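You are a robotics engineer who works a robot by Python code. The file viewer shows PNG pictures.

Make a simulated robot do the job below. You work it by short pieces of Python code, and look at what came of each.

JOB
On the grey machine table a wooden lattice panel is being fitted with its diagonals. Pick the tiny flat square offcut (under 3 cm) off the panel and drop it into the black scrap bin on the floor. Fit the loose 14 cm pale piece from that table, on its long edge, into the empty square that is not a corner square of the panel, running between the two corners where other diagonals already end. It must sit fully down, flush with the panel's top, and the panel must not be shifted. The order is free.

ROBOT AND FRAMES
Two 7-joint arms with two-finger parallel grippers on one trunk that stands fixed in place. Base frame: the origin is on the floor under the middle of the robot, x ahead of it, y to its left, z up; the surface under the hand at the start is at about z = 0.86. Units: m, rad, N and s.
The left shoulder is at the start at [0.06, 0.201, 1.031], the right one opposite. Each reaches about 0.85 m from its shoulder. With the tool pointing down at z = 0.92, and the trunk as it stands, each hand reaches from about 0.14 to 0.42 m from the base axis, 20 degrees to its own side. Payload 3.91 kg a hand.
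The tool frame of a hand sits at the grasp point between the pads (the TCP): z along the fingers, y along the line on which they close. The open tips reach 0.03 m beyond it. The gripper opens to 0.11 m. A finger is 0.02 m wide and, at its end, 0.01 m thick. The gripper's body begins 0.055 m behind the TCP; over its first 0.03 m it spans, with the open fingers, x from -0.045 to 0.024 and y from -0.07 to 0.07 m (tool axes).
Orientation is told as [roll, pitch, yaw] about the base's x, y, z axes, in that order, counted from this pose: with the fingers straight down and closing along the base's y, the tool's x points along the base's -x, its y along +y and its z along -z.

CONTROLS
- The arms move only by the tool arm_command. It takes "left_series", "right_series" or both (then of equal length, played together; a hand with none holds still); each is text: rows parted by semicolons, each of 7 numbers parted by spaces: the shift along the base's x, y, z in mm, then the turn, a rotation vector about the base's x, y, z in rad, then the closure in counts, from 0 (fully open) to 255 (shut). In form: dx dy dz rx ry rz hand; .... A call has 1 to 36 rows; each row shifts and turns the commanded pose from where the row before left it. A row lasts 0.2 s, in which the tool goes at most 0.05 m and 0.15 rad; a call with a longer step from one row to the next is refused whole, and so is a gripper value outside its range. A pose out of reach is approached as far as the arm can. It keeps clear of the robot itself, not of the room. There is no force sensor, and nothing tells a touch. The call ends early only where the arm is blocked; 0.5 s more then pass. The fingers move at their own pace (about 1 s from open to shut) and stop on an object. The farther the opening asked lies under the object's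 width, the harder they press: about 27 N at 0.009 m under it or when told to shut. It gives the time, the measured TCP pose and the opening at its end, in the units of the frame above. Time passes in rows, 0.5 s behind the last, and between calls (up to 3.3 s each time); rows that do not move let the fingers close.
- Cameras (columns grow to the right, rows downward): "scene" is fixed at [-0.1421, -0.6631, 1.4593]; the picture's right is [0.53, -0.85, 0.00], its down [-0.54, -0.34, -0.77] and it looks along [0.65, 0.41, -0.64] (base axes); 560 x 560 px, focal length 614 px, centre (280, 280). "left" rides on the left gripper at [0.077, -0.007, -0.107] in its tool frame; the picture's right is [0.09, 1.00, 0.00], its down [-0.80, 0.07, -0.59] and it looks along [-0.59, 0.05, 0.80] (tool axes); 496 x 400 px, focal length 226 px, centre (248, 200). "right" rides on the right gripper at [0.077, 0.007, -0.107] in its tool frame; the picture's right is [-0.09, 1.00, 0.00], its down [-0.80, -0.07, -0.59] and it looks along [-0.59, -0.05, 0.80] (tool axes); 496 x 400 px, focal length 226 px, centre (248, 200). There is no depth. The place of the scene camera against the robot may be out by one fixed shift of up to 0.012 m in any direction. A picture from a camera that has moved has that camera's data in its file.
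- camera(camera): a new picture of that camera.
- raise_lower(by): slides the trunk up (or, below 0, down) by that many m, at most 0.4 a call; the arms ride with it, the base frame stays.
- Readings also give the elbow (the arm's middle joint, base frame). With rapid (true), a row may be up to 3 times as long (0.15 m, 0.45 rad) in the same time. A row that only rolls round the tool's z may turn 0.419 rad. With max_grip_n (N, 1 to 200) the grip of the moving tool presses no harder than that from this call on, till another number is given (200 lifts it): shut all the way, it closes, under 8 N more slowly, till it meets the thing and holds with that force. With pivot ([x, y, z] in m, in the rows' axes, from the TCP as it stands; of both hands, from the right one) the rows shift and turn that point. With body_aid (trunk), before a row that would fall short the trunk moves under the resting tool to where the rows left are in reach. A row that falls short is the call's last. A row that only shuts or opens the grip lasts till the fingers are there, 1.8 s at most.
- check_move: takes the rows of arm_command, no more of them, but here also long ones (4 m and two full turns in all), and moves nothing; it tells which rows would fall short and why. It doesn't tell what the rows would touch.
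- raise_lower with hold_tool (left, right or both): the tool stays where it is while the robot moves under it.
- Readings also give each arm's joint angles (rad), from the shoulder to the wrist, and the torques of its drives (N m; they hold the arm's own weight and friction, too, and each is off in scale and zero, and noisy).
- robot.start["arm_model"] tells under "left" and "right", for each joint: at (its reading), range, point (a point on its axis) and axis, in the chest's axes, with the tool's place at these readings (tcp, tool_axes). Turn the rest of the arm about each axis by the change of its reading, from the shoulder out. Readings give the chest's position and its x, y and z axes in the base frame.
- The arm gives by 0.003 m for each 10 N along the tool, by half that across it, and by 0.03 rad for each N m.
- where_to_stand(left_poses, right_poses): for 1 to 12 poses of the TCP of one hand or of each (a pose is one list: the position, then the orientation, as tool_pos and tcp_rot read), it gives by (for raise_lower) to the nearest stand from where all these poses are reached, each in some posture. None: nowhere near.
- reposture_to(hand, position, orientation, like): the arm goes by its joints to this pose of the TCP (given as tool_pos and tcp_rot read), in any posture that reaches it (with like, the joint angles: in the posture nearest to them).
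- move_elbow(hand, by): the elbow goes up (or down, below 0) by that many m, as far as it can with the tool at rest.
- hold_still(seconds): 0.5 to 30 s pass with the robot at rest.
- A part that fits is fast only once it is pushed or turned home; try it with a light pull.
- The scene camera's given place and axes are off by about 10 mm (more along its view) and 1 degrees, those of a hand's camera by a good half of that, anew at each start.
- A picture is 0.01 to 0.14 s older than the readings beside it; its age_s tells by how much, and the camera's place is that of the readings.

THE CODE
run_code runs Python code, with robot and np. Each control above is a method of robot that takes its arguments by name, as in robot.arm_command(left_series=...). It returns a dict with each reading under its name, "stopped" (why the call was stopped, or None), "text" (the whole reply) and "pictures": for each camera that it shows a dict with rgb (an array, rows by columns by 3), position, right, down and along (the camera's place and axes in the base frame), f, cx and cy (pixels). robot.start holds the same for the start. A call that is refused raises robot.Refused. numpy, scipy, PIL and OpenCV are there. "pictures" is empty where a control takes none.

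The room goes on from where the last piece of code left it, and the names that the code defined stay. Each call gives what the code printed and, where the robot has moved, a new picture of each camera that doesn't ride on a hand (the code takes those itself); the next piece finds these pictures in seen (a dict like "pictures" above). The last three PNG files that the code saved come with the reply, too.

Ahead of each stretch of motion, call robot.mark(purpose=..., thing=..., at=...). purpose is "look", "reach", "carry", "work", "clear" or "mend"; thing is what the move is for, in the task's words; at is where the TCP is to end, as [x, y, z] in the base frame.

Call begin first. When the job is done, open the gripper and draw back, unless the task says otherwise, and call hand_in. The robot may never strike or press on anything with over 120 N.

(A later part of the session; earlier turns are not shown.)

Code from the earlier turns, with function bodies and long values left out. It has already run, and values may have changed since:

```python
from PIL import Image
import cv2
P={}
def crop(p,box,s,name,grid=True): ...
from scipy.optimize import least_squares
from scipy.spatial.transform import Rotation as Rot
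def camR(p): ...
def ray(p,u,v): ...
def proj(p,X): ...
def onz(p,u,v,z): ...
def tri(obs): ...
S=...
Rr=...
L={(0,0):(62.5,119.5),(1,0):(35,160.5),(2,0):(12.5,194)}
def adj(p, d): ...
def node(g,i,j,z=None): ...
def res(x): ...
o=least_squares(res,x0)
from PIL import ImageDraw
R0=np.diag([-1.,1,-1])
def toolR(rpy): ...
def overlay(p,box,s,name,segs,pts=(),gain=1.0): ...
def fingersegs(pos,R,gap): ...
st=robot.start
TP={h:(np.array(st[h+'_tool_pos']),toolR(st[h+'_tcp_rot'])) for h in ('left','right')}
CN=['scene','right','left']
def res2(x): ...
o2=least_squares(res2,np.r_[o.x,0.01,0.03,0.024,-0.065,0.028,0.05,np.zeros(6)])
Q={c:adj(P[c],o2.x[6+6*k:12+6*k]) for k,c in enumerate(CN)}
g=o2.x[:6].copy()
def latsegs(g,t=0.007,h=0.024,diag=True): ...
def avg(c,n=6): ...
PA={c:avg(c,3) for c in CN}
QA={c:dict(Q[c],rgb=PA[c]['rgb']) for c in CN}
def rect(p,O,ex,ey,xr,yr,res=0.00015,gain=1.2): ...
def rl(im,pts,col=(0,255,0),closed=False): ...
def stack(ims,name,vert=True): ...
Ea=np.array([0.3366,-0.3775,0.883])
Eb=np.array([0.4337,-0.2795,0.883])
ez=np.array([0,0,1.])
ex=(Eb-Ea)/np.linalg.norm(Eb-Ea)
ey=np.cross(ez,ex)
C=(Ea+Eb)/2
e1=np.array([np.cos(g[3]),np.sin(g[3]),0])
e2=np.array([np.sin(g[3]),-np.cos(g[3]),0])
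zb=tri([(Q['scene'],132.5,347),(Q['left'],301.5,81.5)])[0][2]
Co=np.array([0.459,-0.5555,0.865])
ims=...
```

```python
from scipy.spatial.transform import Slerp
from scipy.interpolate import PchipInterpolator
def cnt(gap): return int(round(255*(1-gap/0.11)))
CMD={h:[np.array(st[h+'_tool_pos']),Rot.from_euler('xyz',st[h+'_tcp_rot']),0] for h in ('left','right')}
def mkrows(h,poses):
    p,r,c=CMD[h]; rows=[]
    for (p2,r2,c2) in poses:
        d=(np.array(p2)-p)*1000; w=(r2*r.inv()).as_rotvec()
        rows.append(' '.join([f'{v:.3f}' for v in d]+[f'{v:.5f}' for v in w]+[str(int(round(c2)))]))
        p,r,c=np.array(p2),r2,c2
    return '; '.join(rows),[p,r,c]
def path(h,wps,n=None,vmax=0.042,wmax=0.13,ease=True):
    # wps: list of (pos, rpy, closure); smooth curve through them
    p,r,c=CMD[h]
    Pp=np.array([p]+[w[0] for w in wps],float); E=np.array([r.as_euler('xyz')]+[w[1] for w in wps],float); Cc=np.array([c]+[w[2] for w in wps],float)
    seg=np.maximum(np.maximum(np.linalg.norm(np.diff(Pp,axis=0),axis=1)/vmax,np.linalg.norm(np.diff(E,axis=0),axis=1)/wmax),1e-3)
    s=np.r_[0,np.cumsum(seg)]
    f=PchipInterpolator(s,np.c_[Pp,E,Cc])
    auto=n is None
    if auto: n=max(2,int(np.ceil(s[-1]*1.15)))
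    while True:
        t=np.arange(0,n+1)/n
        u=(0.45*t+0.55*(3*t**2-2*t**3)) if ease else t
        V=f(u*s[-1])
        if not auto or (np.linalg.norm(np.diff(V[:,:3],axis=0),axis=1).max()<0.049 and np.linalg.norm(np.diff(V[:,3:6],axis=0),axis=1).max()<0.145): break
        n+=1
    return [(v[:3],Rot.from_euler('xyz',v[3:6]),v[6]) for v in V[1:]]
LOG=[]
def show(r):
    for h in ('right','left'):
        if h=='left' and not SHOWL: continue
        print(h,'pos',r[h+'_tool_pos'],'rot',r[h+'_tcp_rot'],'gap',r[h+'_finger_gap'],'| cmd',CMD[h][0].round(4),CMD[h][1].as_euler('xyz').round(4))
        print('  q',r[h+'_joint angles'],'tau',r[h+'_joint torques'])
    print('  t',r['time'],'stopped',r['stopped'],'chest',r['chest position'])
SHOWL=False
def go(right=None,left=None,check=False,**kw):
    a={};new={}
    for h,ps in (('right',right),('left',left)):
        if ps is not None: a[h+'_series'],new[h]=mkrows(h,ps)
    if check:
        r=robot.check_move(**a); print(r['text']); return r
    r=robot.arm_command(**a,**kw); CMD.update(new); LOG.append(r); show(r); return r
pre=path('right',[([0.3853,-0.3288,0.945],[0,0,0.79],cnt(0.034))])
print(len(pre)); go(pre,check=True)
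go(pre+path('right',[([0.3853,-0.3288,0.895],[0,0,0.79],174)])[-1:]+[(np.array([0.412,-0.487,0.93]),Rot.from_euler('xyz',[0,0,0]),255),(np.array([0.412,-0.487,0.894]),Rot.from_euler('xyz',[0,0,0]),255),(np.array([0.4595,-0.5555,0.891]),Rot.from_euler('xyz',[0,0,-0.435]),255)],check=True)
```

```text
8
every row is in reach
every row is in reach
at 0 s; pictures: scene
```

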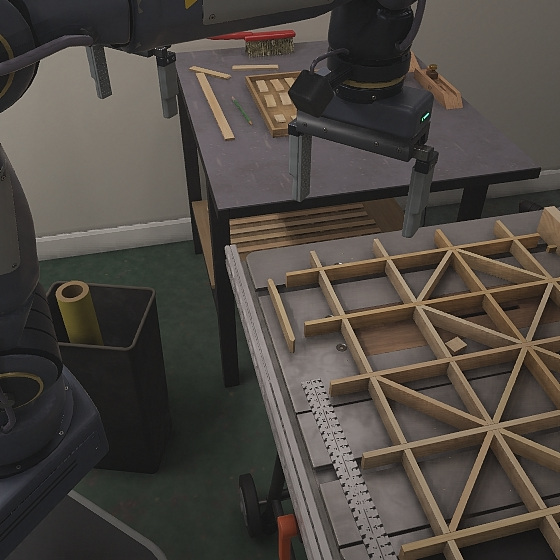

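```python
robot.mark(purpose='reach',thing='loose 14 cm pale piece',at=[0.3853,-0.3288,0.895])
pre=path('right',[([0.380,-0.339,0.99],[0,0,0.72],cnt(0.034)),([0.3853,-0.3288,0.935],[0,0,0.79],cnt(0.034))])
print(len(pre))
r=go(pre)
def handcam(h,p,x=None):
    k=CN.index(h); x=o2.x if x is None else x
    return adj(p,x[6+6*k:12+6*k])
def snap(r,cams=('right','scene','left'),n=3):
    D={'r':r}
    for c in cams:
        rs=[robot.camera(camera=c) for _ in range(n)]
        p=dict(rs[-1]['pictures'][c]); p['rgb']=np.mean([q['pictures'][c]['rgb'].astype(float) for q in rs],0).round().astype(np.uint8)
        D[c]=p; D['r_'+c]=rs[-1]
    return D
V1=snap(r)
print(V1['r_right']['text'])
def piecesegs(C,ex,L=0.138,t=0.007):
    ey=np.cross(ez,ex); a=L/2; b=a-t/2
    pts=[(-a,0,0),(-b,t/2,0),(0.022,t/2,0),(b,t/2,-.006),(a,0,-.0065),(b,-t/2,-.006),(0.022,-t/2,0),(-b,-t/2,0)]
    W=[C+x*ex+y*ey+z*ez for x,y,z in pts]
    return [(W[i],W[(i+1)%len(W)],(255,0,0)) for i in range(len(W))]
Cp=np.array([0.3854,-0.3288,0.883])
fs=fingersegs(np.array(r['right_tool_pos']),toolR(r['right_tcp_rot']),r['right_finger_gap'])
overlay(handcam('right',V1['right']),(0,0,496,280),3,'a.png',latsegs(g)[:9]+piecesegs(Cp,ex)+fs,gain=1.2)
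overlay(handcam('scene',V1['scene']),(220,200,400,380),6,'b.png',piecesegs(Cp,ex)+fs,gain=1.3)
overlay(handcam('left',V1['left']),(0,0,180,180),6,'c.png',piecesegs(Cp,ex)+fs,gain=1.3)
```

```text
9
right pos [0.3845, -0.3264, 0.9343] rot [0.0, 0.0, 0.791] gap 0.0334 | cmd [ 0.3853 -0.3288  0.935 ] [0.   0.   0.79]
  q [0.438, 0.244, 0.227, 1.957, -0.503, 0.929, -0.709] tau [-3.63, -10.15, 2.87, -4.11, 0.07, 0.1, 0.02]
  t 3.1 stopped None chest [0.0019, -0.0004, 1.0302]
taken
at 3 s; pictures: scene, a.png, b.png, c.png
```

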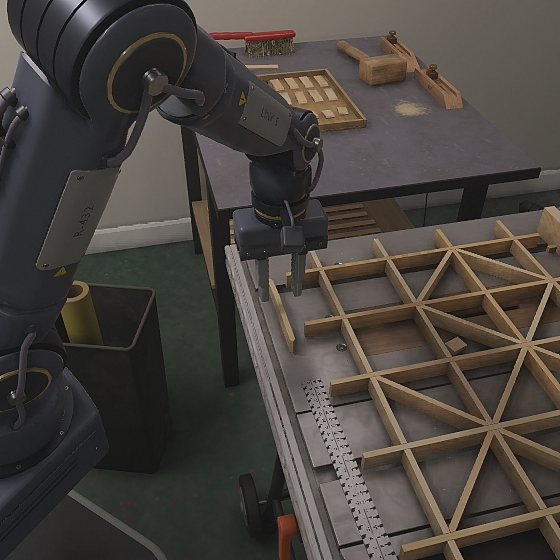

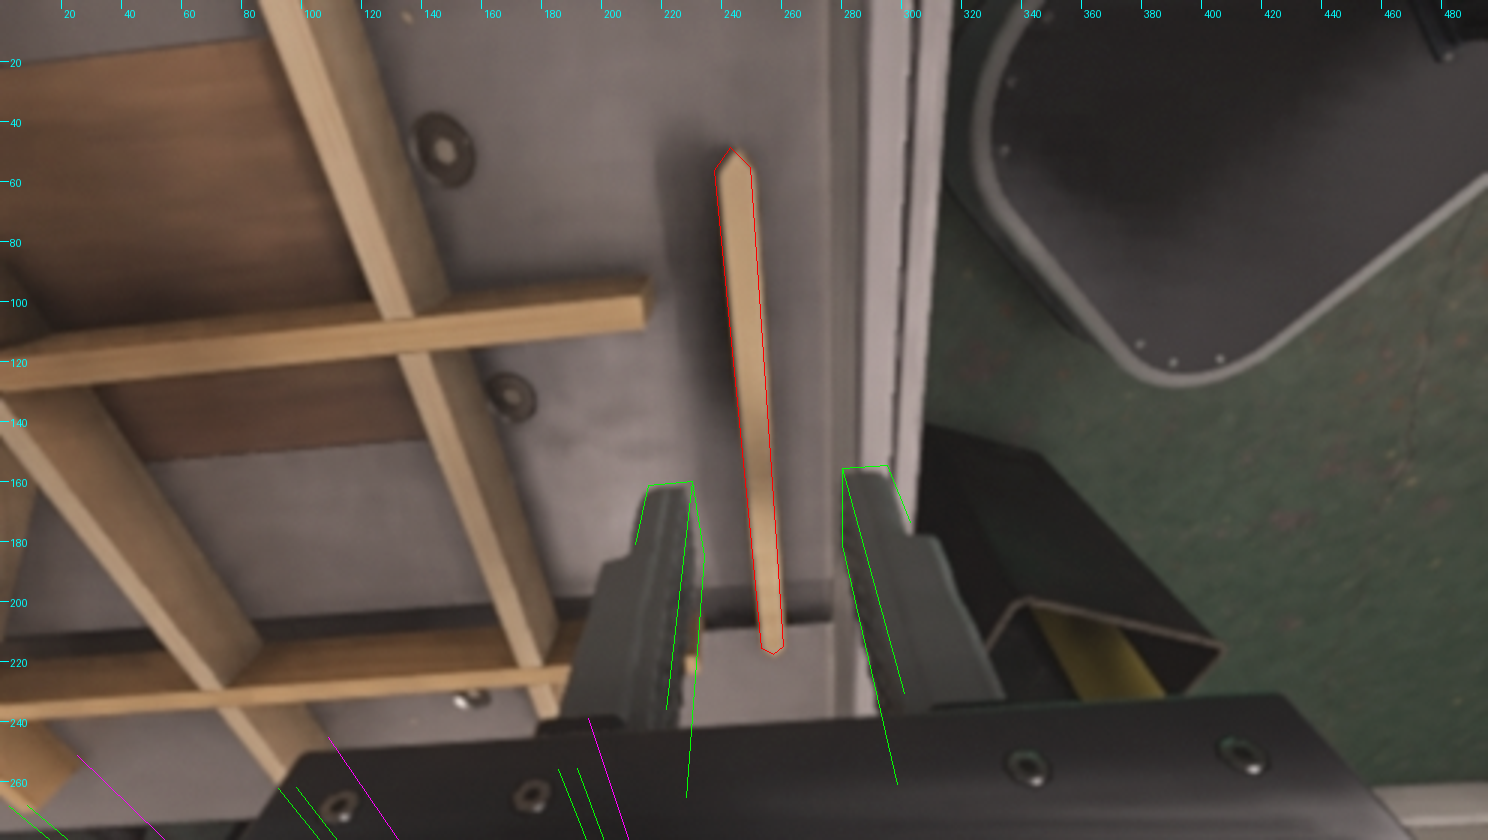

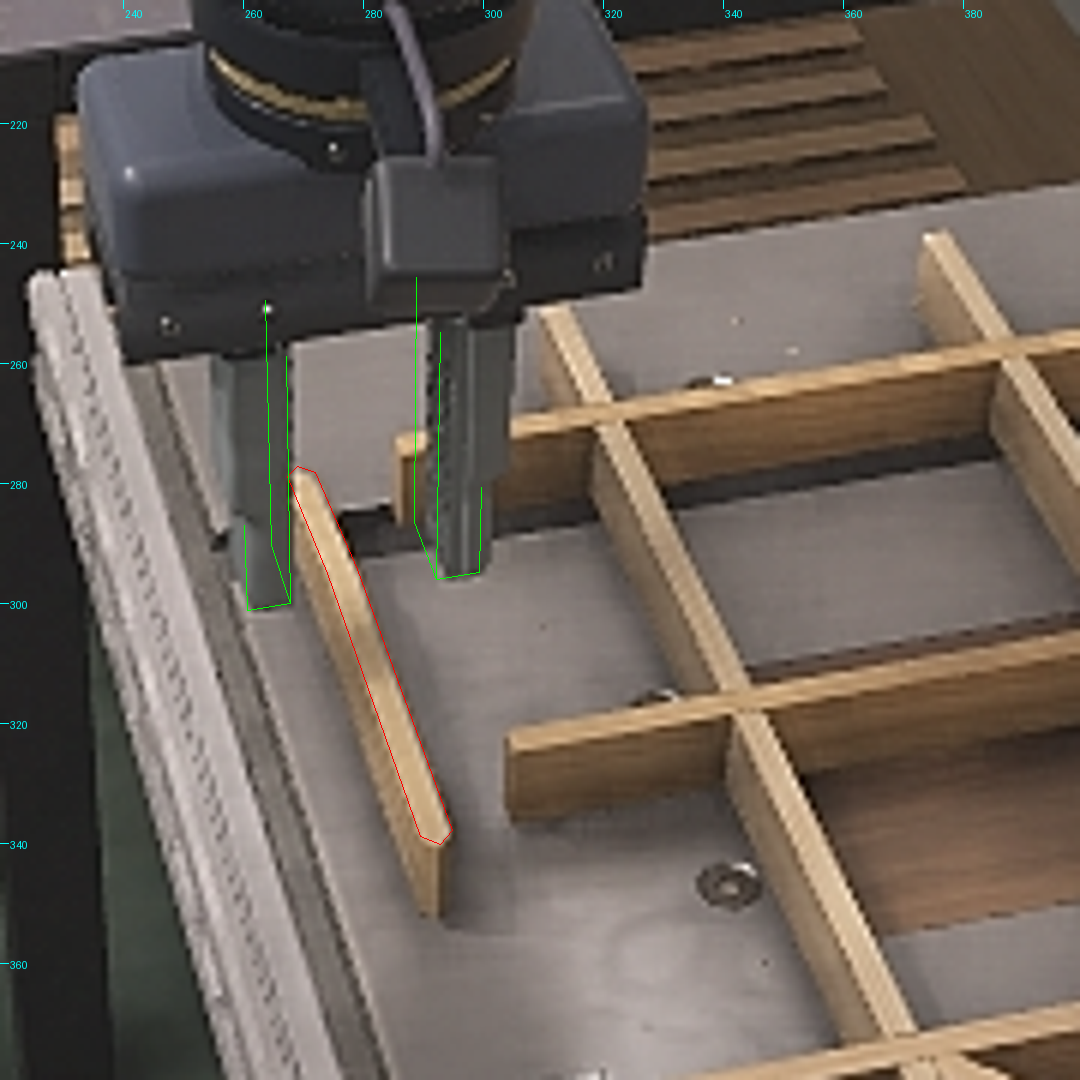

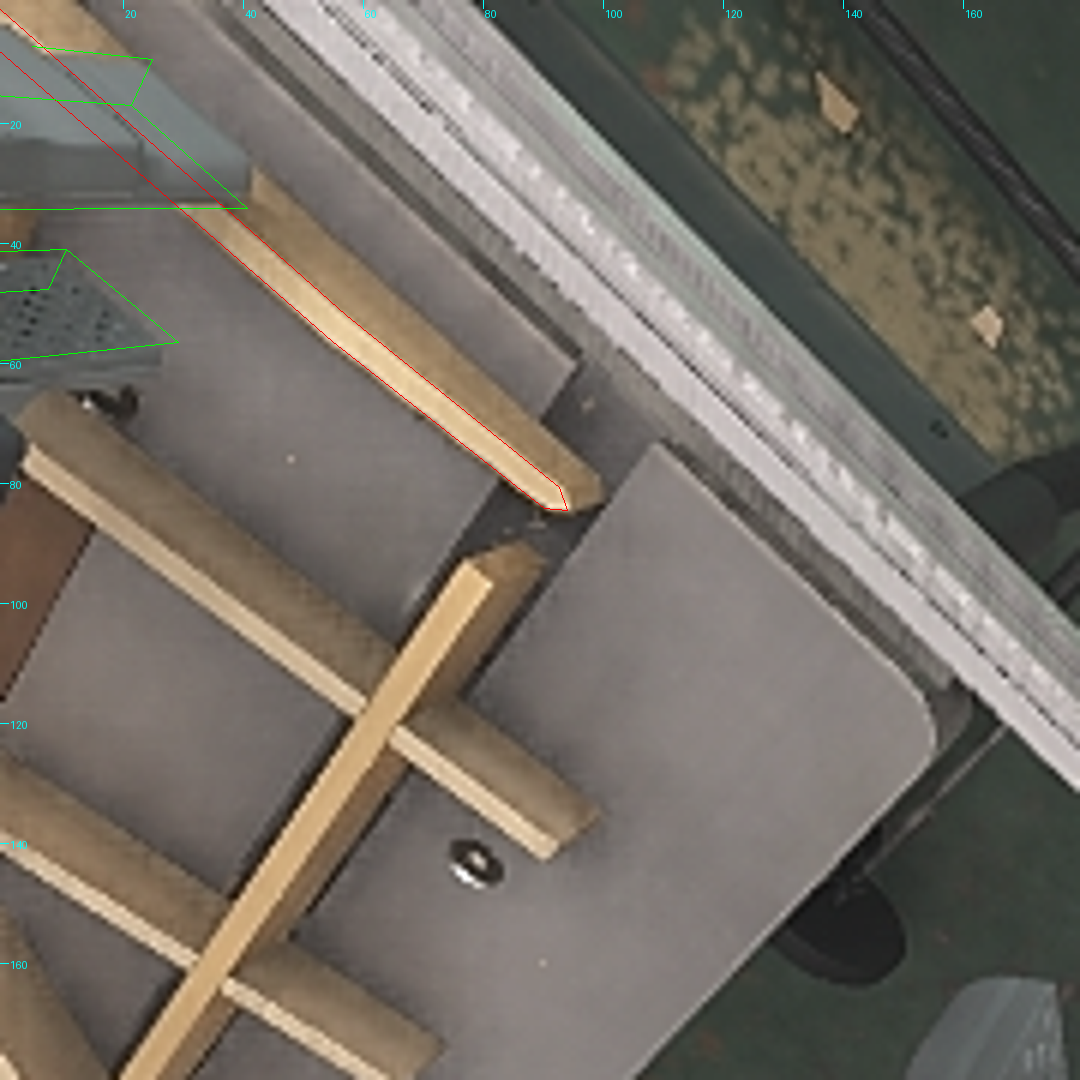

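```python
from scipy.ndimage import map_coordinates, gaussian_filter1d
Rn=toolR(r['right_tcp_rot'])
print('cam in tool',Rn.T@(V1['right']['position']-r['right_tool_pos']), TP['right'][1].T@(P['right']['position']-TP['right'][0]))
print((camR(V1['right'])@Rn).round(4)); print((camR(P['right'])@TP['right'][1]).round(4))
def lum(p):
    a=p['rgb'].astype(float); return 0.6*a[...,0]+0.4*a[...,1]
def findedge(img,uv,n,w=3.0,minc=4):
    # n: unit normal pointing from bright to dark
    ts=np.arange(-w-1.5,w+1.501,0.1)
    tng=np.array([-n[1],n[0]])
    pr=0
    for k in (-1,0,1):
        pts=uv+k*tng+ts[:,None]*n
        if pts.min()<1 or pts[:,0].max()>img.shape[1]-2 or pts[:,1].max()>img.shape[0]-2: return None
        pr=pr+map_coordinates(img,[pts[:,1],pts[:,0]],order=1)/3
    gr=-gaussian_filter1d(pr,5,order=1,mode='nearest')*10
    m=np.abs(ts)<=w; i=np.argmax(np.where(m,gr,-1e9))
    if gr[i]<minc or abs(ts[i])>w-0.15: return None
    d=0.5*(gr[i-1]-gr[i+1])/(gr[i-1]-2*gr[i]+gr[i+1])
    return ts[i]+0.1*d,gr[i]
# model edge points: local coords (x,y,z) with outward normal (nx,ny); built as function of params
def latpts(pa,t,cells=None,step=0.006):
    pts=[];nn=[]
    us=np.arange(0.16,0.85,step/0.105)
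    for i in range(4):
        for j in range(4):
            for s in (-1,1):
                for u in us: pts.append((i*pa+s*t/2,-(j+u)*pa,0)); nn.append((s,0,0))
    for j in range(5):
        for i in range(3):
            for s in (-1,1):
                for u in us: pts.append(((i+u)*pa,-j*pa+s*t/2,0)); nn.append((0,s,0))
    return np.array(pts),np.array(nn,float)
def pcpts(L,t,drop=0.0065):
    pts=[];nn=[]; a=L/2; b=a-t/2
    zf=lambda x:-drop*max(0,x-0.022)/0.047
    for s in (-1,1):
        for x in np.arange(-0.061,0.0611,0.002): pts.append((x,s*t/2,zf(x))); nn.append((0,s,0))
        for e in (-1,1):
            for u in (0.35,0.45,0.55,0.65):
                for rep in range(2): pts.append((e*(b+u*t/2),s*t/2*(1-u),zf(e*0.067))); nn.append((e*.7071,s*.7071,0))
    return np.array(pts),np.array(nn,float)
def Rz(a): return Rot.from_rotvec([0,0,a]).as_matrix()
def measure(cam,W,N,w=2.5,mask=None,minc=4):
    img=lum(cam); uv=proj(cam,W); T=np.cross(N,ez) if N.shape[1]==3 else None
    uvt=proj(cam,W+T*1e-4)-uv; uvn=proj(cam,W+N*1e-4)-uv
    dep=(W-cam['position'])@camR(cam)[2]
    out=[]
    for k in range(len(W)):
        if dep[k]<0.03 or not(3<uv[k,0]<img.shape[1]-4 and 3<uv[k,1]<img.shape[0]-4): continue
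        if mask is not None and mask[int(uv[k,1]),int(uv[k,0])]: continue
        tt=uvt[k]/np.linalg.norm(uvt[k]); n=np.array([-tt[1],tt[0]]); n*=np.sign(n@uvn[k])
        e=findedge(img,uv[k],n,w,minc)
        if e is None: continue
        q=uv[k]-1.2*n; c=cam['rgb'][int(round(q[1])),int(round(q[0]))].astype(float)
        if c[0]-c[2]<25 or c[0]<105: continue
        out.append((k,*(uv[k]+e[0]*n),*n,e[1]))
    return np.array(out).reshape(-1,6)
def eres(cam,W,M,bias=0):
    if len(M)==0: return np.zeros(0)
    return ((proj(cam,W[M[:,0].astype(int)])-M[:,1:3])*M[:,3:5]).sum(1)+bias
# views: name, cam, raw picture, piece on table?
VIEWS=[('scene',PA['scene']),('right',PA['right']),('left',PA['left']),('right',V1['right'])]
def unpack(x):
    d={}; d['base']=x[:36]; d['t']=x[36]; d['pc']=x[37:43]; d['bias']=dict(zip(CN,x[43:46])); d['dv']=x[46:].reshape(-1,6); return d
def world(d):
    g=d['base'][:6]; lp,ln=latpts(g[4],d['t']); R=Rz(g[3])
    cx,cy,cz,yaw,L_,t_=d['pc']; pp,pn=pcpts(L_,t_); R2=Rz(yaw)
    return lp@R.T+g[:3],ln@R.T,pp@R2.T+[cx,cy,cz],pn@R2.T
def cams(d):
    out=[]
    for k,(c,p) in enumerate(VIEWS):
        q=handcam(c,p,d['base'])
        if k>=3: q=adj(q,d['dv'][k-3])
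        out.append(q)
    return out
nb=len(res(o.x))
def fullres(x,MS):
    d=unpack(x); W,N,Wp,Np=world(d); out=[]
    rb=res2(d['base']); rb=rb.copy()
    k=0
    for D in (S,Rr,L): rb[k:k+2*len(D)]*=0.1; k+=2*len(D)+6
    out.append(rb); out.append([(d['base'][4]-d['base'][5])/1e-4,(d['pc'][2]-d['base'][2])/0.0003,(d['pc'][5]-d['t'])/0.0002])
    out.append(d['dv'][:,:3].ravel()/0.001); out.append(d['dv'][:,3:].ravel()/0.002); out.append(x[43:46]/0.5)
    for q,(c,_),(M,Mp) in zip(cams(d),VIEWS,MS):
        for WW,MM in ((W,M),(Wp,Mp)):
            e=eres(q,WW,MM,d['bias'][c])/0.25; out.append(np.sign(e)*np.sqrt(np.log1p(e*e))*0.5)
    return np.concatenate(out)
X=np.r_[o2.x,0.007,Cp,0.79,0.138,0.007,0,0,0,np.zeros(6)]
for it in range(3):
    d=unpack(X); W,N,Wp,Np=world(d)
    MS=[(measure(q,W,N,w=3 if it==0 else 1.5),measure(q,Wp,Np,w=2.5 if it==0 else 1.5)) for q in cams(d)]
    o3=least_squares(fullres,X,args=(MS,),x_scale=np.r_[np.full(43,1e-3),np.ones(3)*0.2,np.full(6,1e-3)],max_nfev=25); X=o3.x
d=unpack(X); W,N,Wp,Np=world(d)
print('lat',X[:6].round(5),'t',d['t'].round(5),'piece',d['pc'].round(5),d['bias'],d['dv'].round(4)); print(X[6:24].reshape(3,6).round(4))
for q,(c,_),(M,Mp) in zip(cams(d),VIEWS,MS):
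    print(c,len(M),np.median(np.abs(eres(q,W,M,d['bias'][c]))).round(3),len(Mp),np.median(np.abs(eres(q,Wp,Mp,d['bias'][c]))).round(3))
print('diag',(X[4]-d['t'])*2**.5, 'sd',np.sqrt(np.diag(np.linalg.inv(o3.jac.T@o3.jac)))[[0,1,2,3,4,36,37,38,39,40,41,42]].round(5))
def latsegs(g,t=0.007,h=0.0225,bottom=False):
    out=[]; a=t/2/g[4]
    for i in range(4):
        for s in (-1,1):
            for j in np.arange(0,4,0.5): out.append((node(g,i+s*a,j),node(g,i+s*a,j+0.5)))
    for j in range(5):
        for s in (-1,1):
            for i in np.arange(0,3,0.5): out.append((node(g,i,j+s*a),node(g,i+0.5,j+s*a)))
    return out
def front(cam,segs): return [s for s in segs if min((s[0]-cam['position'])@cam['along'],(s[1]-cam['position'])@cam['along'])>0.03]
q=cams(d)[3]; g=X[:6].copy()
ps=piecesegs(d['pc'][:3],Rz(d['pc'][3])[:,0],d['pc'][4],d['pc'][5])
overlay(q,(0,0,320,250),4,'a.png',front(q,latsegs(g,d['t']))+ps,gain=1.2)
overlay(q,(225,40,265,80),20,'b.png',ps,gain=1.2)
overlay(q,(237,190,277,230),20,'c.png',ps,gain=1.2)
```

```text
cam in tool [ 0.07852704  0.00602613 -0.1092    ] [ 0.07801464  0.00724399 -0.1085    ]
[[-0.0902  0.9959 -0.002 ]
 [-0.8006 -0.0737 -0.5946]
 [-0.5923 -0.052   0.804 ]]
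[[-8.630e-02  9.963e-01 -2.000e-04]
 [-8.015e-01 -6.950e-02 -5.939e-01]
 [-5.917e-01 -5.110e-02  8.045e-01]]
lat [ 0.48648 -0.33742  0.8824  -0.77491  0.10592  0.10592] t 0.00681 piece [ 0.38584 -0.32935  0.88236  0.78824  0.13803  0.00691] {'scene': np.float64(0.07576537912059463), 'right': np.float64(0.32349698340956523), 'left': np.float64(0.1126845819026119)} [[-0.0009 -0.0002 -0.0007 -0.0006  0.0007  0.001 ]]
[[-0.0101  0.003   0.0031  0.0068 -0.0051 -0.002 ]
 [-0.006  -0.0007  0.0017  0.006  -0.0032 -0.    ]
 [-0.0066 -0.0059 -0.0018 -0.0017  0.0007  0.0014]]
scene 595 0.057 156 0.042
right 677 0.067 156 0.075
left 93 0.04 111 0.069
right 136 0.106 156 0.09
diag 0.14015779633154152 sd [0.00055 0.00029 0.00086 0.00135 0.00018 0.00011 0.00044 0.00026 0.00085
 0.00158 0.00034 0.0001 ]
at 3 s; pictures: a.png, b.png, c.png
```

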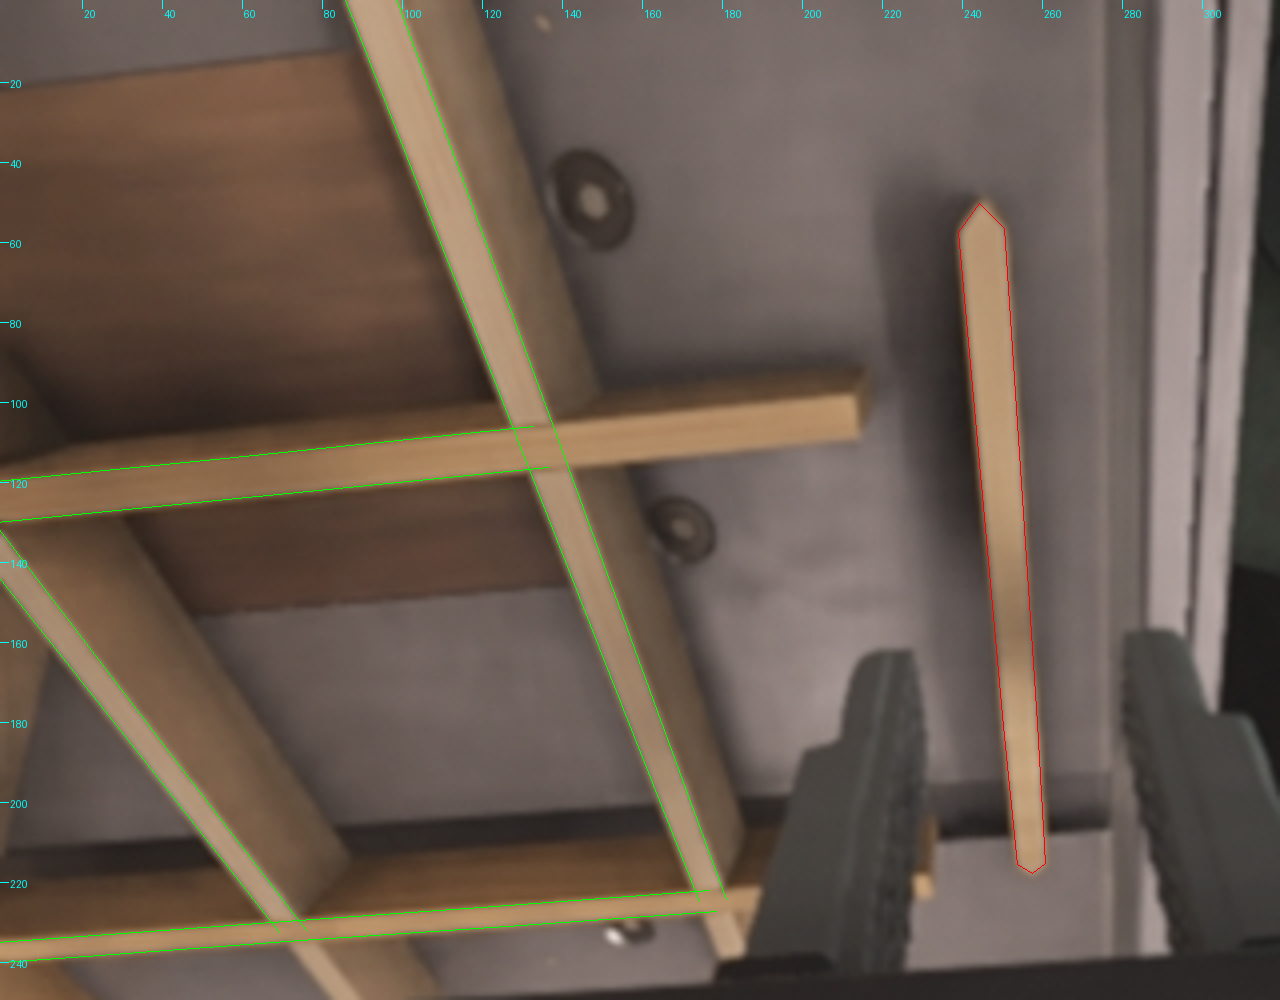

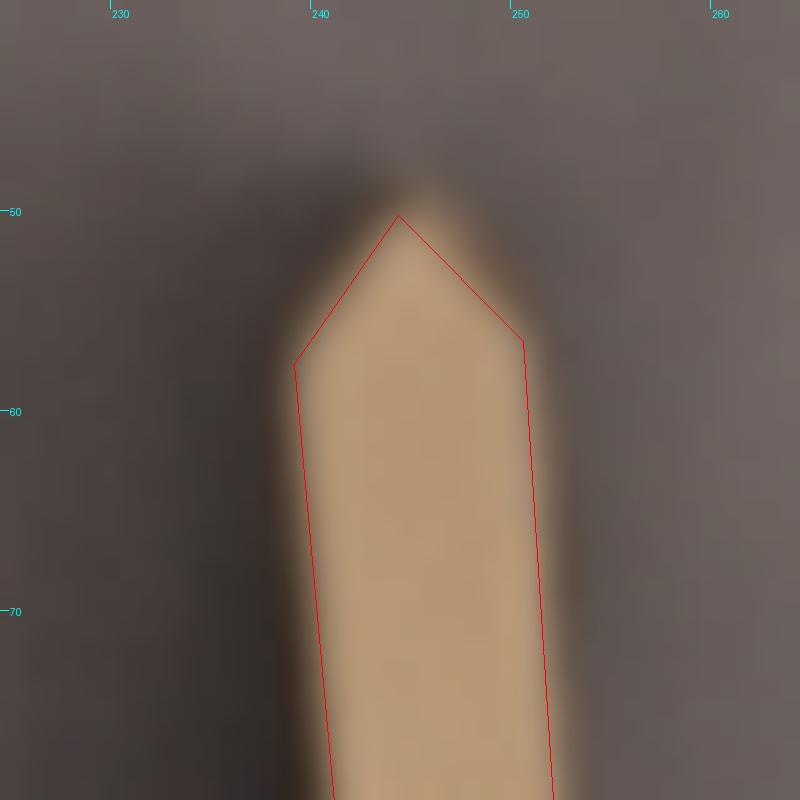

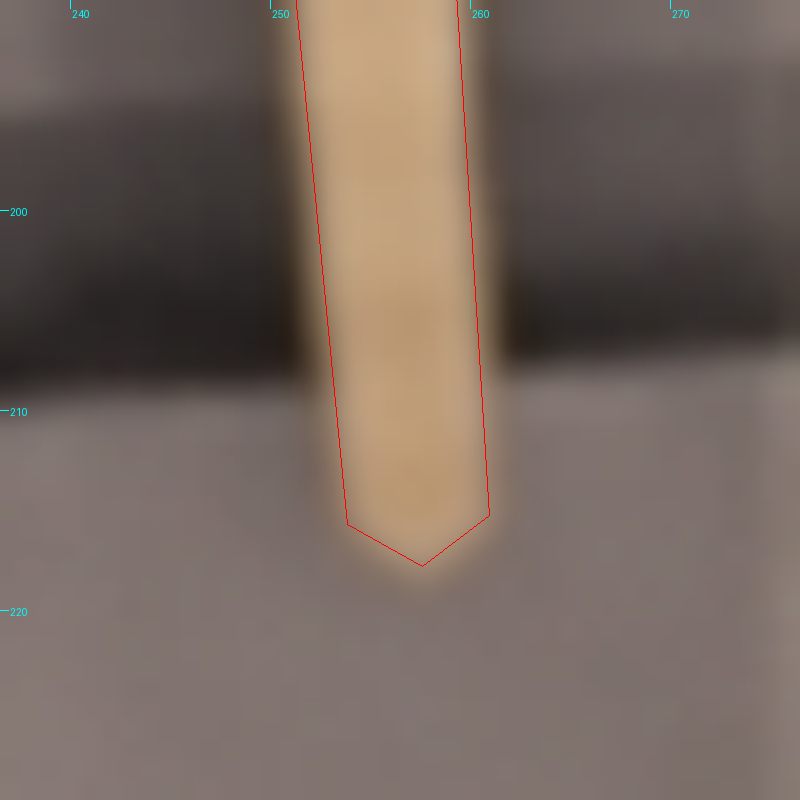

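```python
d0=unpack(X); CAM0=cams(d0)
Rm=camR(CAM0[1])@TP['right'][1]          # cam axes in tool frame (rows)
pm=TP['right'][1].T@(CAM0[1]['position']-TP['right'][0])
def tcp_from_cam(q):
    Rt=camR(q).T@Rm; return q['position']-Rt@pm,Rt
def rpy(Rt): return Rot.from_matrix(Rt@R0.T).as_euler('xyz')
pv,Rv=tcp_from_cam(CAM0[3]); print('mount',pm,'vision tcp',pv.round(4),rpy(Rv).round(4))
off=pv-CMD['right'][0]; print('off',off.round(4))
tgt=np.array([*d0['pc'][:2],0.896])-off*np.array([1,1,0.5])
print(tgt)
robot.mark(purpose='reach',thing='loose 14 cm pale piece',at=[round(float(v),4) for v in tgt])
ps_=path('right',[(tgt,[0,0,0.789],cnt(0.034))],n=4)
ps_+=[(tgt,ps_[-1][1],255)]
r=go(ps_,max_grip_n=15)
V2=snap(r)
q=handcam('right',V2['right'],X)
overlay(q,(0,0,400,260),3,'a.png',front(q,latsegs(g,d0['t']))+ps,gain=1.2)
overlay(handcam('scene',V2['scene'],X),(220,220,400,380),6,'b.png',ps,gain=1.3)
overlay(handcam('left',V2['left'],X),(0,0,140,140),7,'c.png',ps,gain=1.3)
```

```text
mount [ 0.07812487  0.0012763  -0.10671382] vision tcp [ 0.3853 -0.3288  0.9354] [ 6.000e-04 -3.000e-04  7.875e-01]
off [-0.      0.      0.0004]
[ 0.38585312 -0.32936589  0.8957828 ]
right pos [0.3859, -0.328, 0.8965] rot [0.003, 0.002, 0.791] gap 0.0062 | cmd [ 0.3859 -0.3294  0.8958] [0.    0.    0.789]
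  q [0.442, 0.328, 0.192, 1.988, -0.562, 0.82, -0.665] tau [-3.1, -10.19, 2.86, -4.09, 0.08, 0.09, -0.06]
  t 6.0 stopped None chest [0.002, -0.0004, 1.0302]
at 6 s; pictures: scene, a.png, b.png, c.png
```

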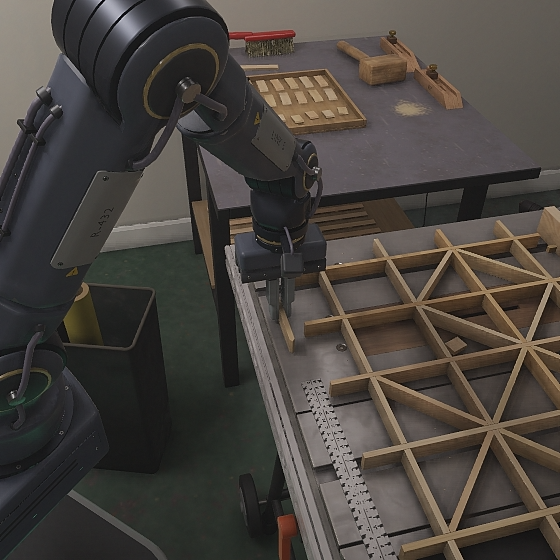

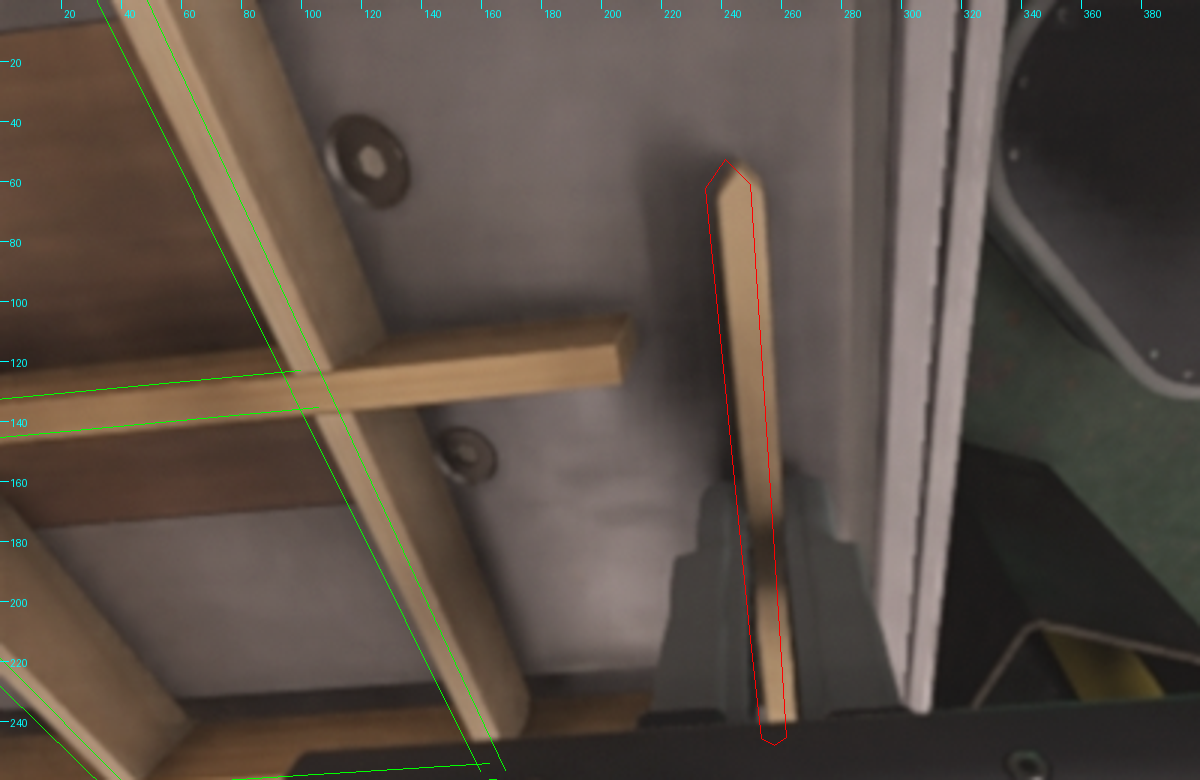

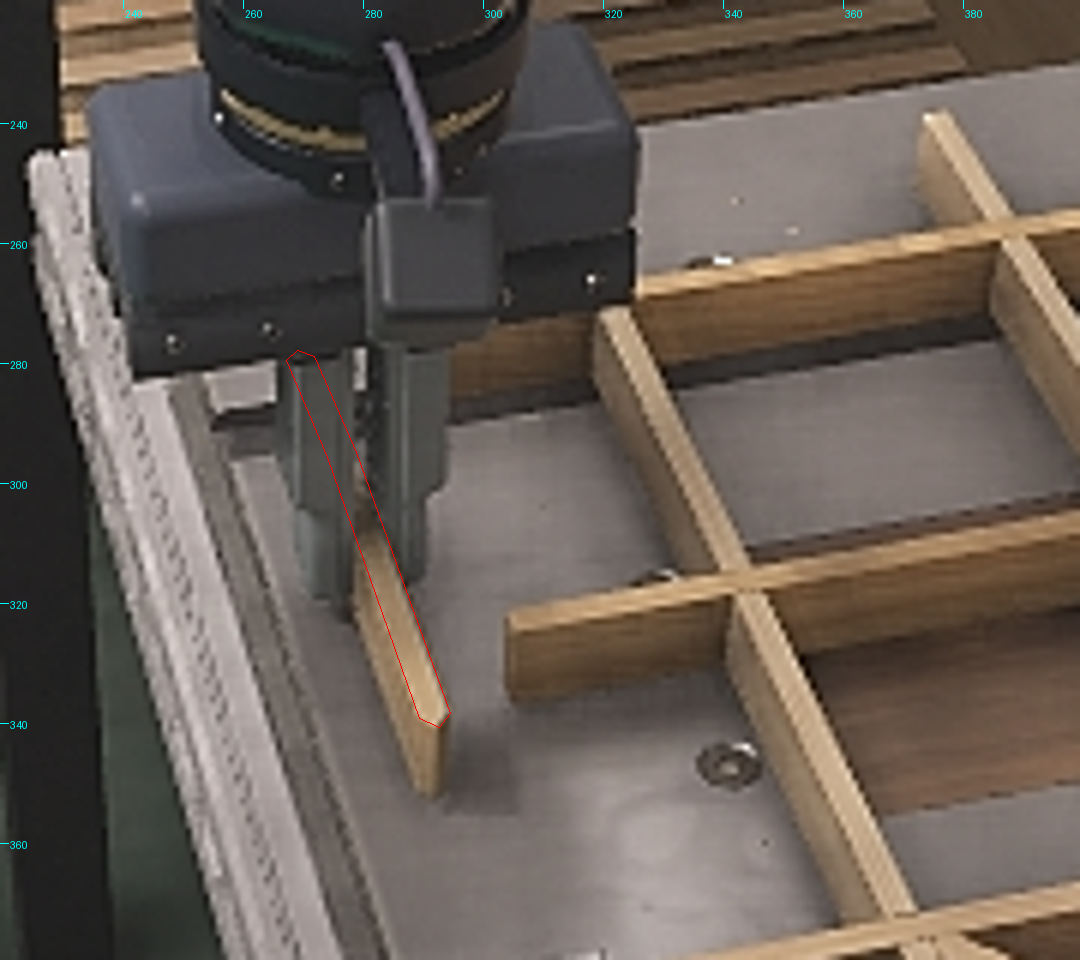

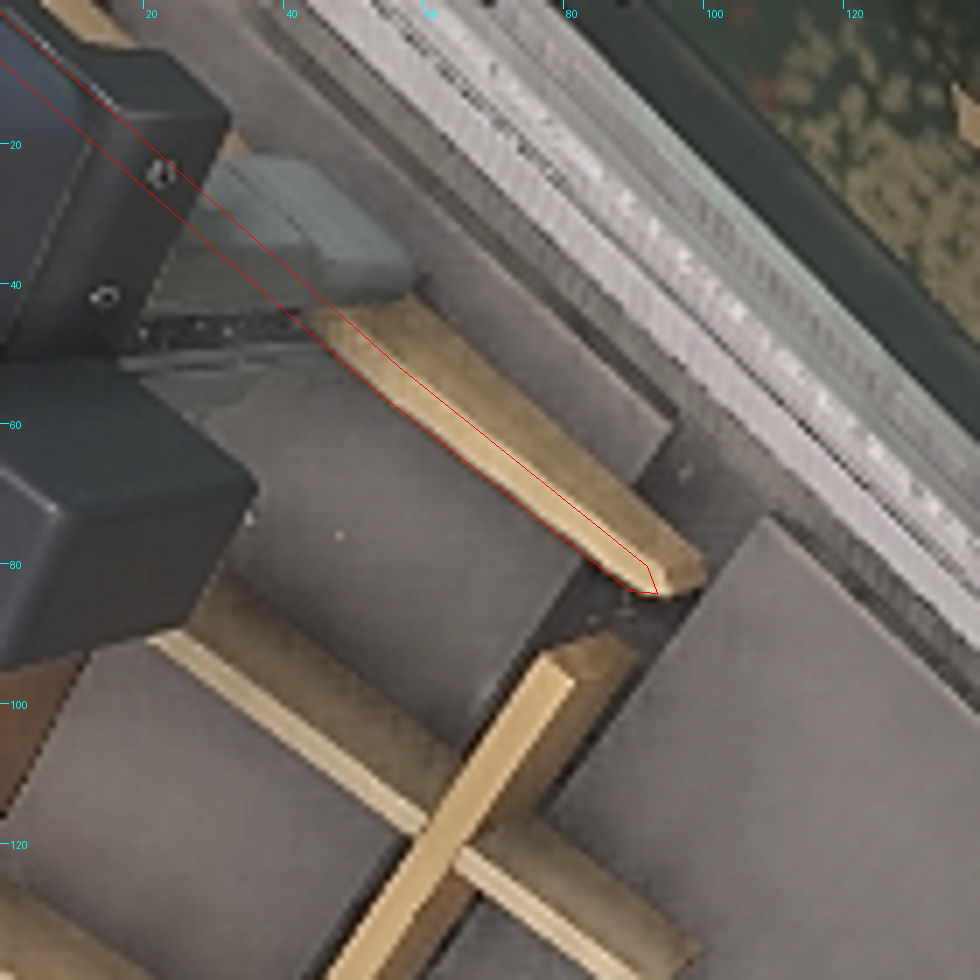

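```python
TB=0.0069; LP=0.138
def latworld(g,t=None):
    lp,ln=latpts(g[4],d0['t'] if t is None else t,step=0.003); R=Rz(g[3]); return lp@R.T+g[:3],ln@R.T
def cam_from_tcp(p,pos,Rt):
    q=dict(p); q['position']=pos+Rt@pm; q['right'],q['down'],q['along']=Rm@Rt.T; return q
def cmdcam(p): return cam_from_tcp(p,CMD['right'][0],CMD['right'][1].as_matrix()@R0)
def rob(e,s=0.25,w=0.5):
    e=e/s; return np.sign(e)*np.sqrt(np.log1p(e*e))*w
BM=np.zeros((400,496),bool); 
vv,uu=np.mgrid[:400,:496]; BM|=vv>(250-(uu-100)*0.055-5)
def fitcam(q0,g,mask=BM,sp=0.001,sr=0.003):
    W,N=latworld(g); dv=np.zeros(6)
    for it,w in enumerate((4,2,1.5)):
        M=measure(adj(q0,dv),W,N,w=w,mask=mask)
        f=lambda v:np.r_[rob(eres(adj(q0,v),W,M,d0['bias']['right']),0.25 if it else 1.0),v[:3]/sp,v[3:]/sr]
        oo=least_squares(f,dv,x_scale=1e-3); dv=oo.x
    q=adj(q0,dv); print('cam fit n',len(M),'med',np.median(np.abs(eres(q,W,M,d0['bias']['right']))).round(3),'dv',dv.round(4))
    return q
q2=fitcam(cmdcam(V2['right']),g)
pv,Rv=tcp_from_cam(q2); print('vision tcp',pv.round(4),rpy(Rv).round(4),'cmd',CMD['right'][0].round(4))
pp,pn=pcpts(LP,TB)
def pworld(v):
    R=Rot.from_euler('xyz',[0,v[4] if len(v)>4 else 0,v[3]]).as_matrix(); return pp@R.T+v[:3],pn@R.T
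v=np.array(d0['pc'][:4])
qs=handcam('scene',V2['scene'],X); ql=handcam('left',V2['left'],X)
# re-anchor the left camera on the lattice
def refit(q0,bias):
    W,N=latworld(g); dv=np.zeros(6)
    for w in (2,1.5):
        M=measure(adj(q0,dv),W,N,w=w)
        dv=least_squares(lambda v:np.r_[rob(eres(adj(q0,v),W,M,bias)),v[:3]/0.0005,v[3:]/0.001],dv,x_scale=1e-3).x
    return adj(q0,dv)
ql=refit(dict(CAM0[2],rgb=V2['left']['rgb']),d0['bias']['left']); qs=dict(CAM0[0],rgb=V2['scene']['rgb'])
for w in (3,1.5):
    Wp,Np=pworld(v); Ms=[measure(q,Wp,Np,w=w,mask=m) for q,m in ((q2,BM),(qs,None),(ql,None))]
    f=lambda v:np.concatenate([rob(eres(q,pworld(v)[0],M,d0['bias'][c])) for q,M,c in zip((q2,qs,ql),Ms,('right','scene','left'))]+[[(v[2]-g[2])/0.0002]])
    v=least_squares(f,v,x_scale=1e-3).x
print([len(m) for m in Ms],v.round(5),d0['pc'].round(5))
PT=Rv.T@(v[:3]-pv); RT=Rv.T@Rz(v[3]); print('piece top centre in tool',PT.round(5),Rot.from_matrix(R0@RT).as_rotvec().round(4))
ps=piecesegs(v[:3],Rz(v[3])[:,0],LP,TB)
overlay(q2,(60,30,320,260),5,'a.png',front(q2,latsegs(g,d0['t']))+ps,gain=1.3)
```

```text
cam fit n 121 med 0.091 dv [ 0.0002  0.0007 -0.0004  0.0004  0.0001  0.0005]
vision tcp [ 0.386  -0.329   0.8966] [-4.000e-04 -4.000e-04  7.894e-01] cmd [ 0.3859 -0.3294  0.8958]
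[93, 61, 64] [ 0.38586 -0.32888  0.88198  0.79236] [ 0.38584 -0.32935  0.88236  0.78824  0.13803  0.00691]
piece top centre in tool [5.000e-05 1.800e-04 1.458e-02] [0.0004 0.0004 0.003 ]
at 6 s; pictures: a.png
```

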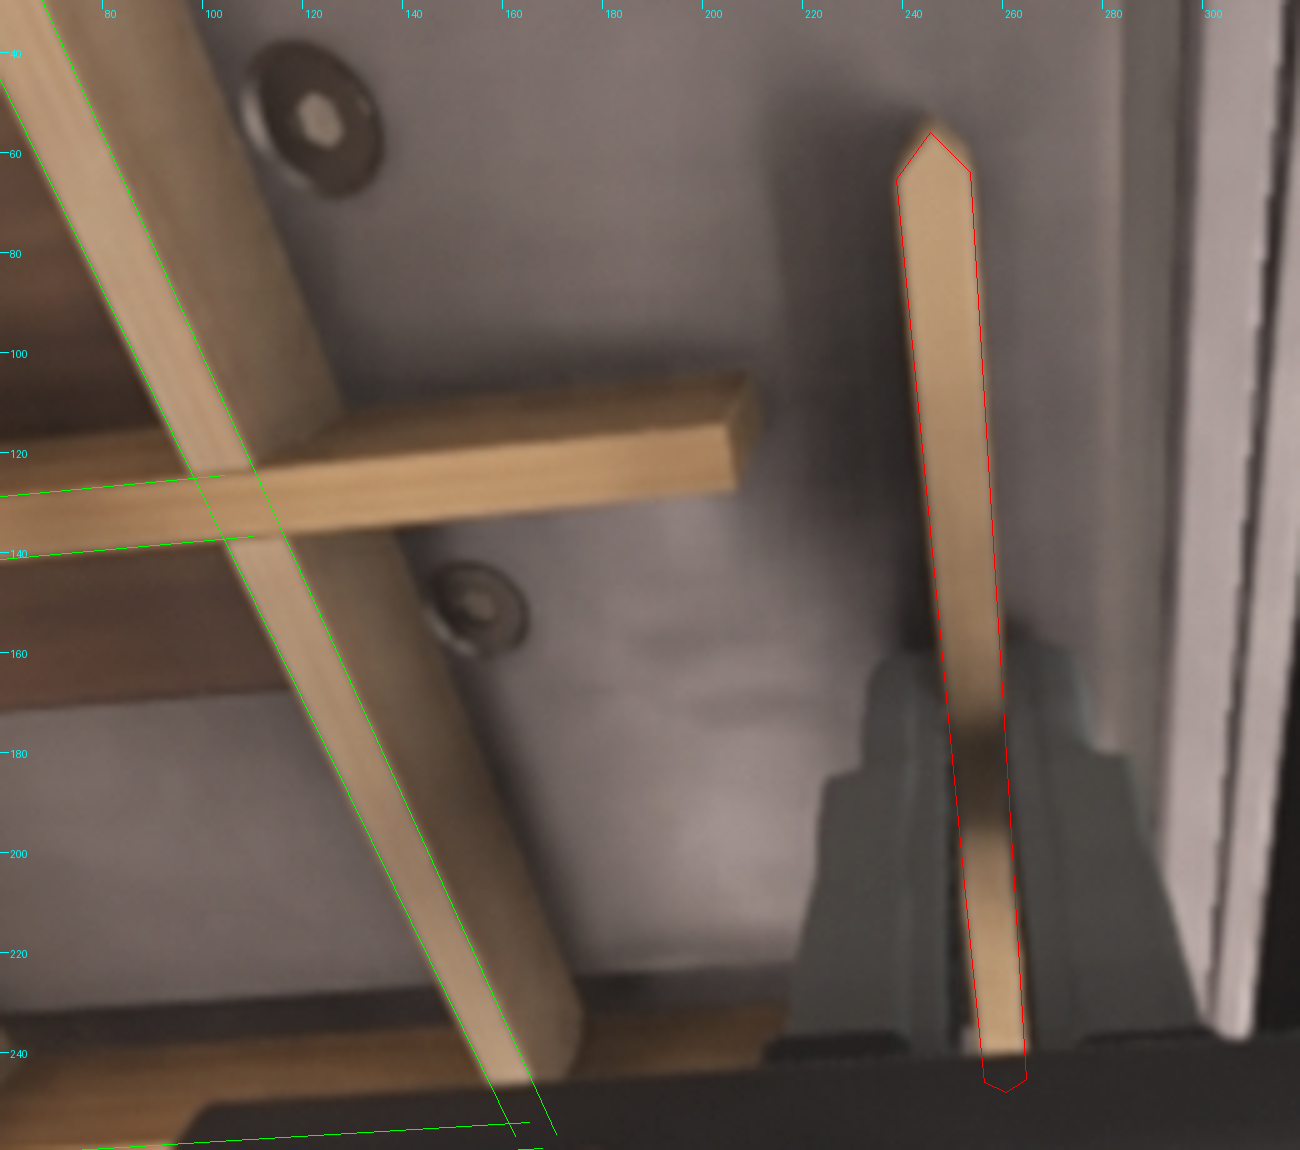

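```python
Ct=node(g,0.5,1.5); yawT=g[3]+np.pi/4; print(Ct,yawT)
p0=CMD['right'][0].copy(); ZG=p0[2]
hover=np.array([Ct[0]-0.0001,Ct[1]-0.0004,ZG+0.0275]); yw=yawT-0.0032
robot.mark(purpose='carry',thing='loose 14 cm pale piece into the empty non-corner square',at=[round(float(hover[0]),4),round(float(hover[1]),4),round(float(ZG),4)])
ps_=path('right',[(p0+[0,0,0.030],[0,0,0.789],255),(p0+[0.004,-0.025,0.048],[0,0,0.68],255),(hover+[-0.002,0.015,0.018],[0,0,yw+0.05],255),(hover,[0,0,yw],255)],n=13)
for a in ps_: print(a[0].round(4),a[1].as_euler('xyz').round(3))
r=go(ps_)
V3=snap(r)
def heldpiece(pv,Rv): 
    return pv+Rv@PT,Rv@RT
def report(V,name='a.png'):
    q0=cmdcam(V['right'])
    c,Rp=heldpiece(*tcp_from_cam(q0))
    m=BM.copy().astype(np.uint8)
    cv2.fillPoly(m,[np.array([(232,45),(260,45),(266,150),(292,170),(306,245),(204,250),(218,180),(238,150)])],1)
    q=fitcam(q0,g,mask=m>0)
    pv,Rv=tcp_from_cam(q); c,Rp=heldpiece(pv,Rv)
    print('vision tcp',pv.round(4),rpy(Rv).round(4))
    Wp=pp@Rp.T+c; Mp=measure(q,Wp,pn@Rp.T,w=2.5,mask=BM); e=eres(q,Wp,Mp,d0['bias']['right'])
    k=Mp[:,0].astype(int); tip=np.abs(pn[k,0])>0.1
    print('piece resid px: sides +',e[(~tip)&(pn[k,1]>0)].mean().round(2),' -',e[(~tip)&(pn[k,1]<0)].mean().round(2),'tip',e[tip].round(2)[::2])
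    ax=Rz(yawT)
    for s,nm in ((-1,'near'),(1,'far')):
        tipb=c+Rp@np.array([s*LP/2,0,-0.0225]); print(nm,'bottom tip vs centred place (along, across, above panel top) mm',((ax.T@(tipb-Ct)-[s*LP/2,0,0])*1000).round(2))
    ps=piecesegs(c,Rp[:,0],LP,TB)
    overlay(q,(60,0,440,250),4,name,front(q,latsegs(g,d0['t']))+ps,gain=1.3)
    return q,c,Rp
q3,c3,Rp3=report(V3)
ps=piecesegs(c3,Rp3[:,0],LP,TB)
overlay(dict(CAM0[0],rgb=V3['scene']['rgb']),(330,260,470,400),8,'b.png',ps,gain=1.3)
overlay(q3,(215,30,275,110),12,'c.png',[],gain=1.3)
```

```text
[ 0.41316122 -0.48798912  0.88240057] 0.010485319780236924
[ 0.3859 -0.3294  0.9104] [0.    0.    0.789]
[ 0.3859 -0.3294  0.9259] [0.    0.    0.789]
[ 0.388  -0.3427  0.94  ] [0.    0.    0.732]
[ 0.3911 -0.3615  0.9438] [0.    0.    0.646]
[ 0.394  -0.3781  0.9437] [0.   0.   0.56]
[ 0.3971 -0.3948  0.9436] [0.    0.    0.467]
[ 0.4002 -0.4111  0.9434] [0.    0.    0.373]
[ 0.4032 -0.4269  0.9431] [0.    0.    0.283]
[ 0.406  -0.4421  0.9426] [0.  0.  0.2]
[ 0.4084 -0.4564  0.9421] [0.   0.   0.13]
[ 0.4104 -0.4693  0.9415] [0.    0.    0.074]
[ 0.412  -0.4802  0.9355] [0.    0.    0.033]
[ 0.4131 -0.4884  0.9233] [0.    0.    0.007]
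right pos [0.4113, -0.4854, 0.9228] rot [0.002, 0.003, 0.008] gap 0.0063 | cmd [ 0.4131 -0.4884  0.9233] [0.     0.     0.0073]
  q [0.635, 0.407, 0.066, 1.562, -0.377, 1.012, -0.41] tau [-4.21, -14.1, 2.13, -4.7, -0.06, -0.03, 0.01]
  t 9.1 stopped None chest [0.0021, -0.0008, 1.0306]
cam fit n 342 med 0.109 dv [ 0.0019 -0.0001 -0.001  -0.0026 -0.0011 -0.0009]
vision tcp [ 0.4122 -0.4863  0.9239] [0.0016 0.0024 0.0072]
piece resid px: sides + 0.16  - 0.03 tip [-1.45 -1.8  -1.93 -1.91 -0.01  0.09  0.15  0.17]
near bottom tip vs centred place (along, across, above panel top) mm [-1.06  1.99  4.58]
far bottom tip vs centred place (along, across, above panel top) mm [-1.06  1.95  4.19]
at 9 s; pictures: scene, a.png, b.png, c.png
```

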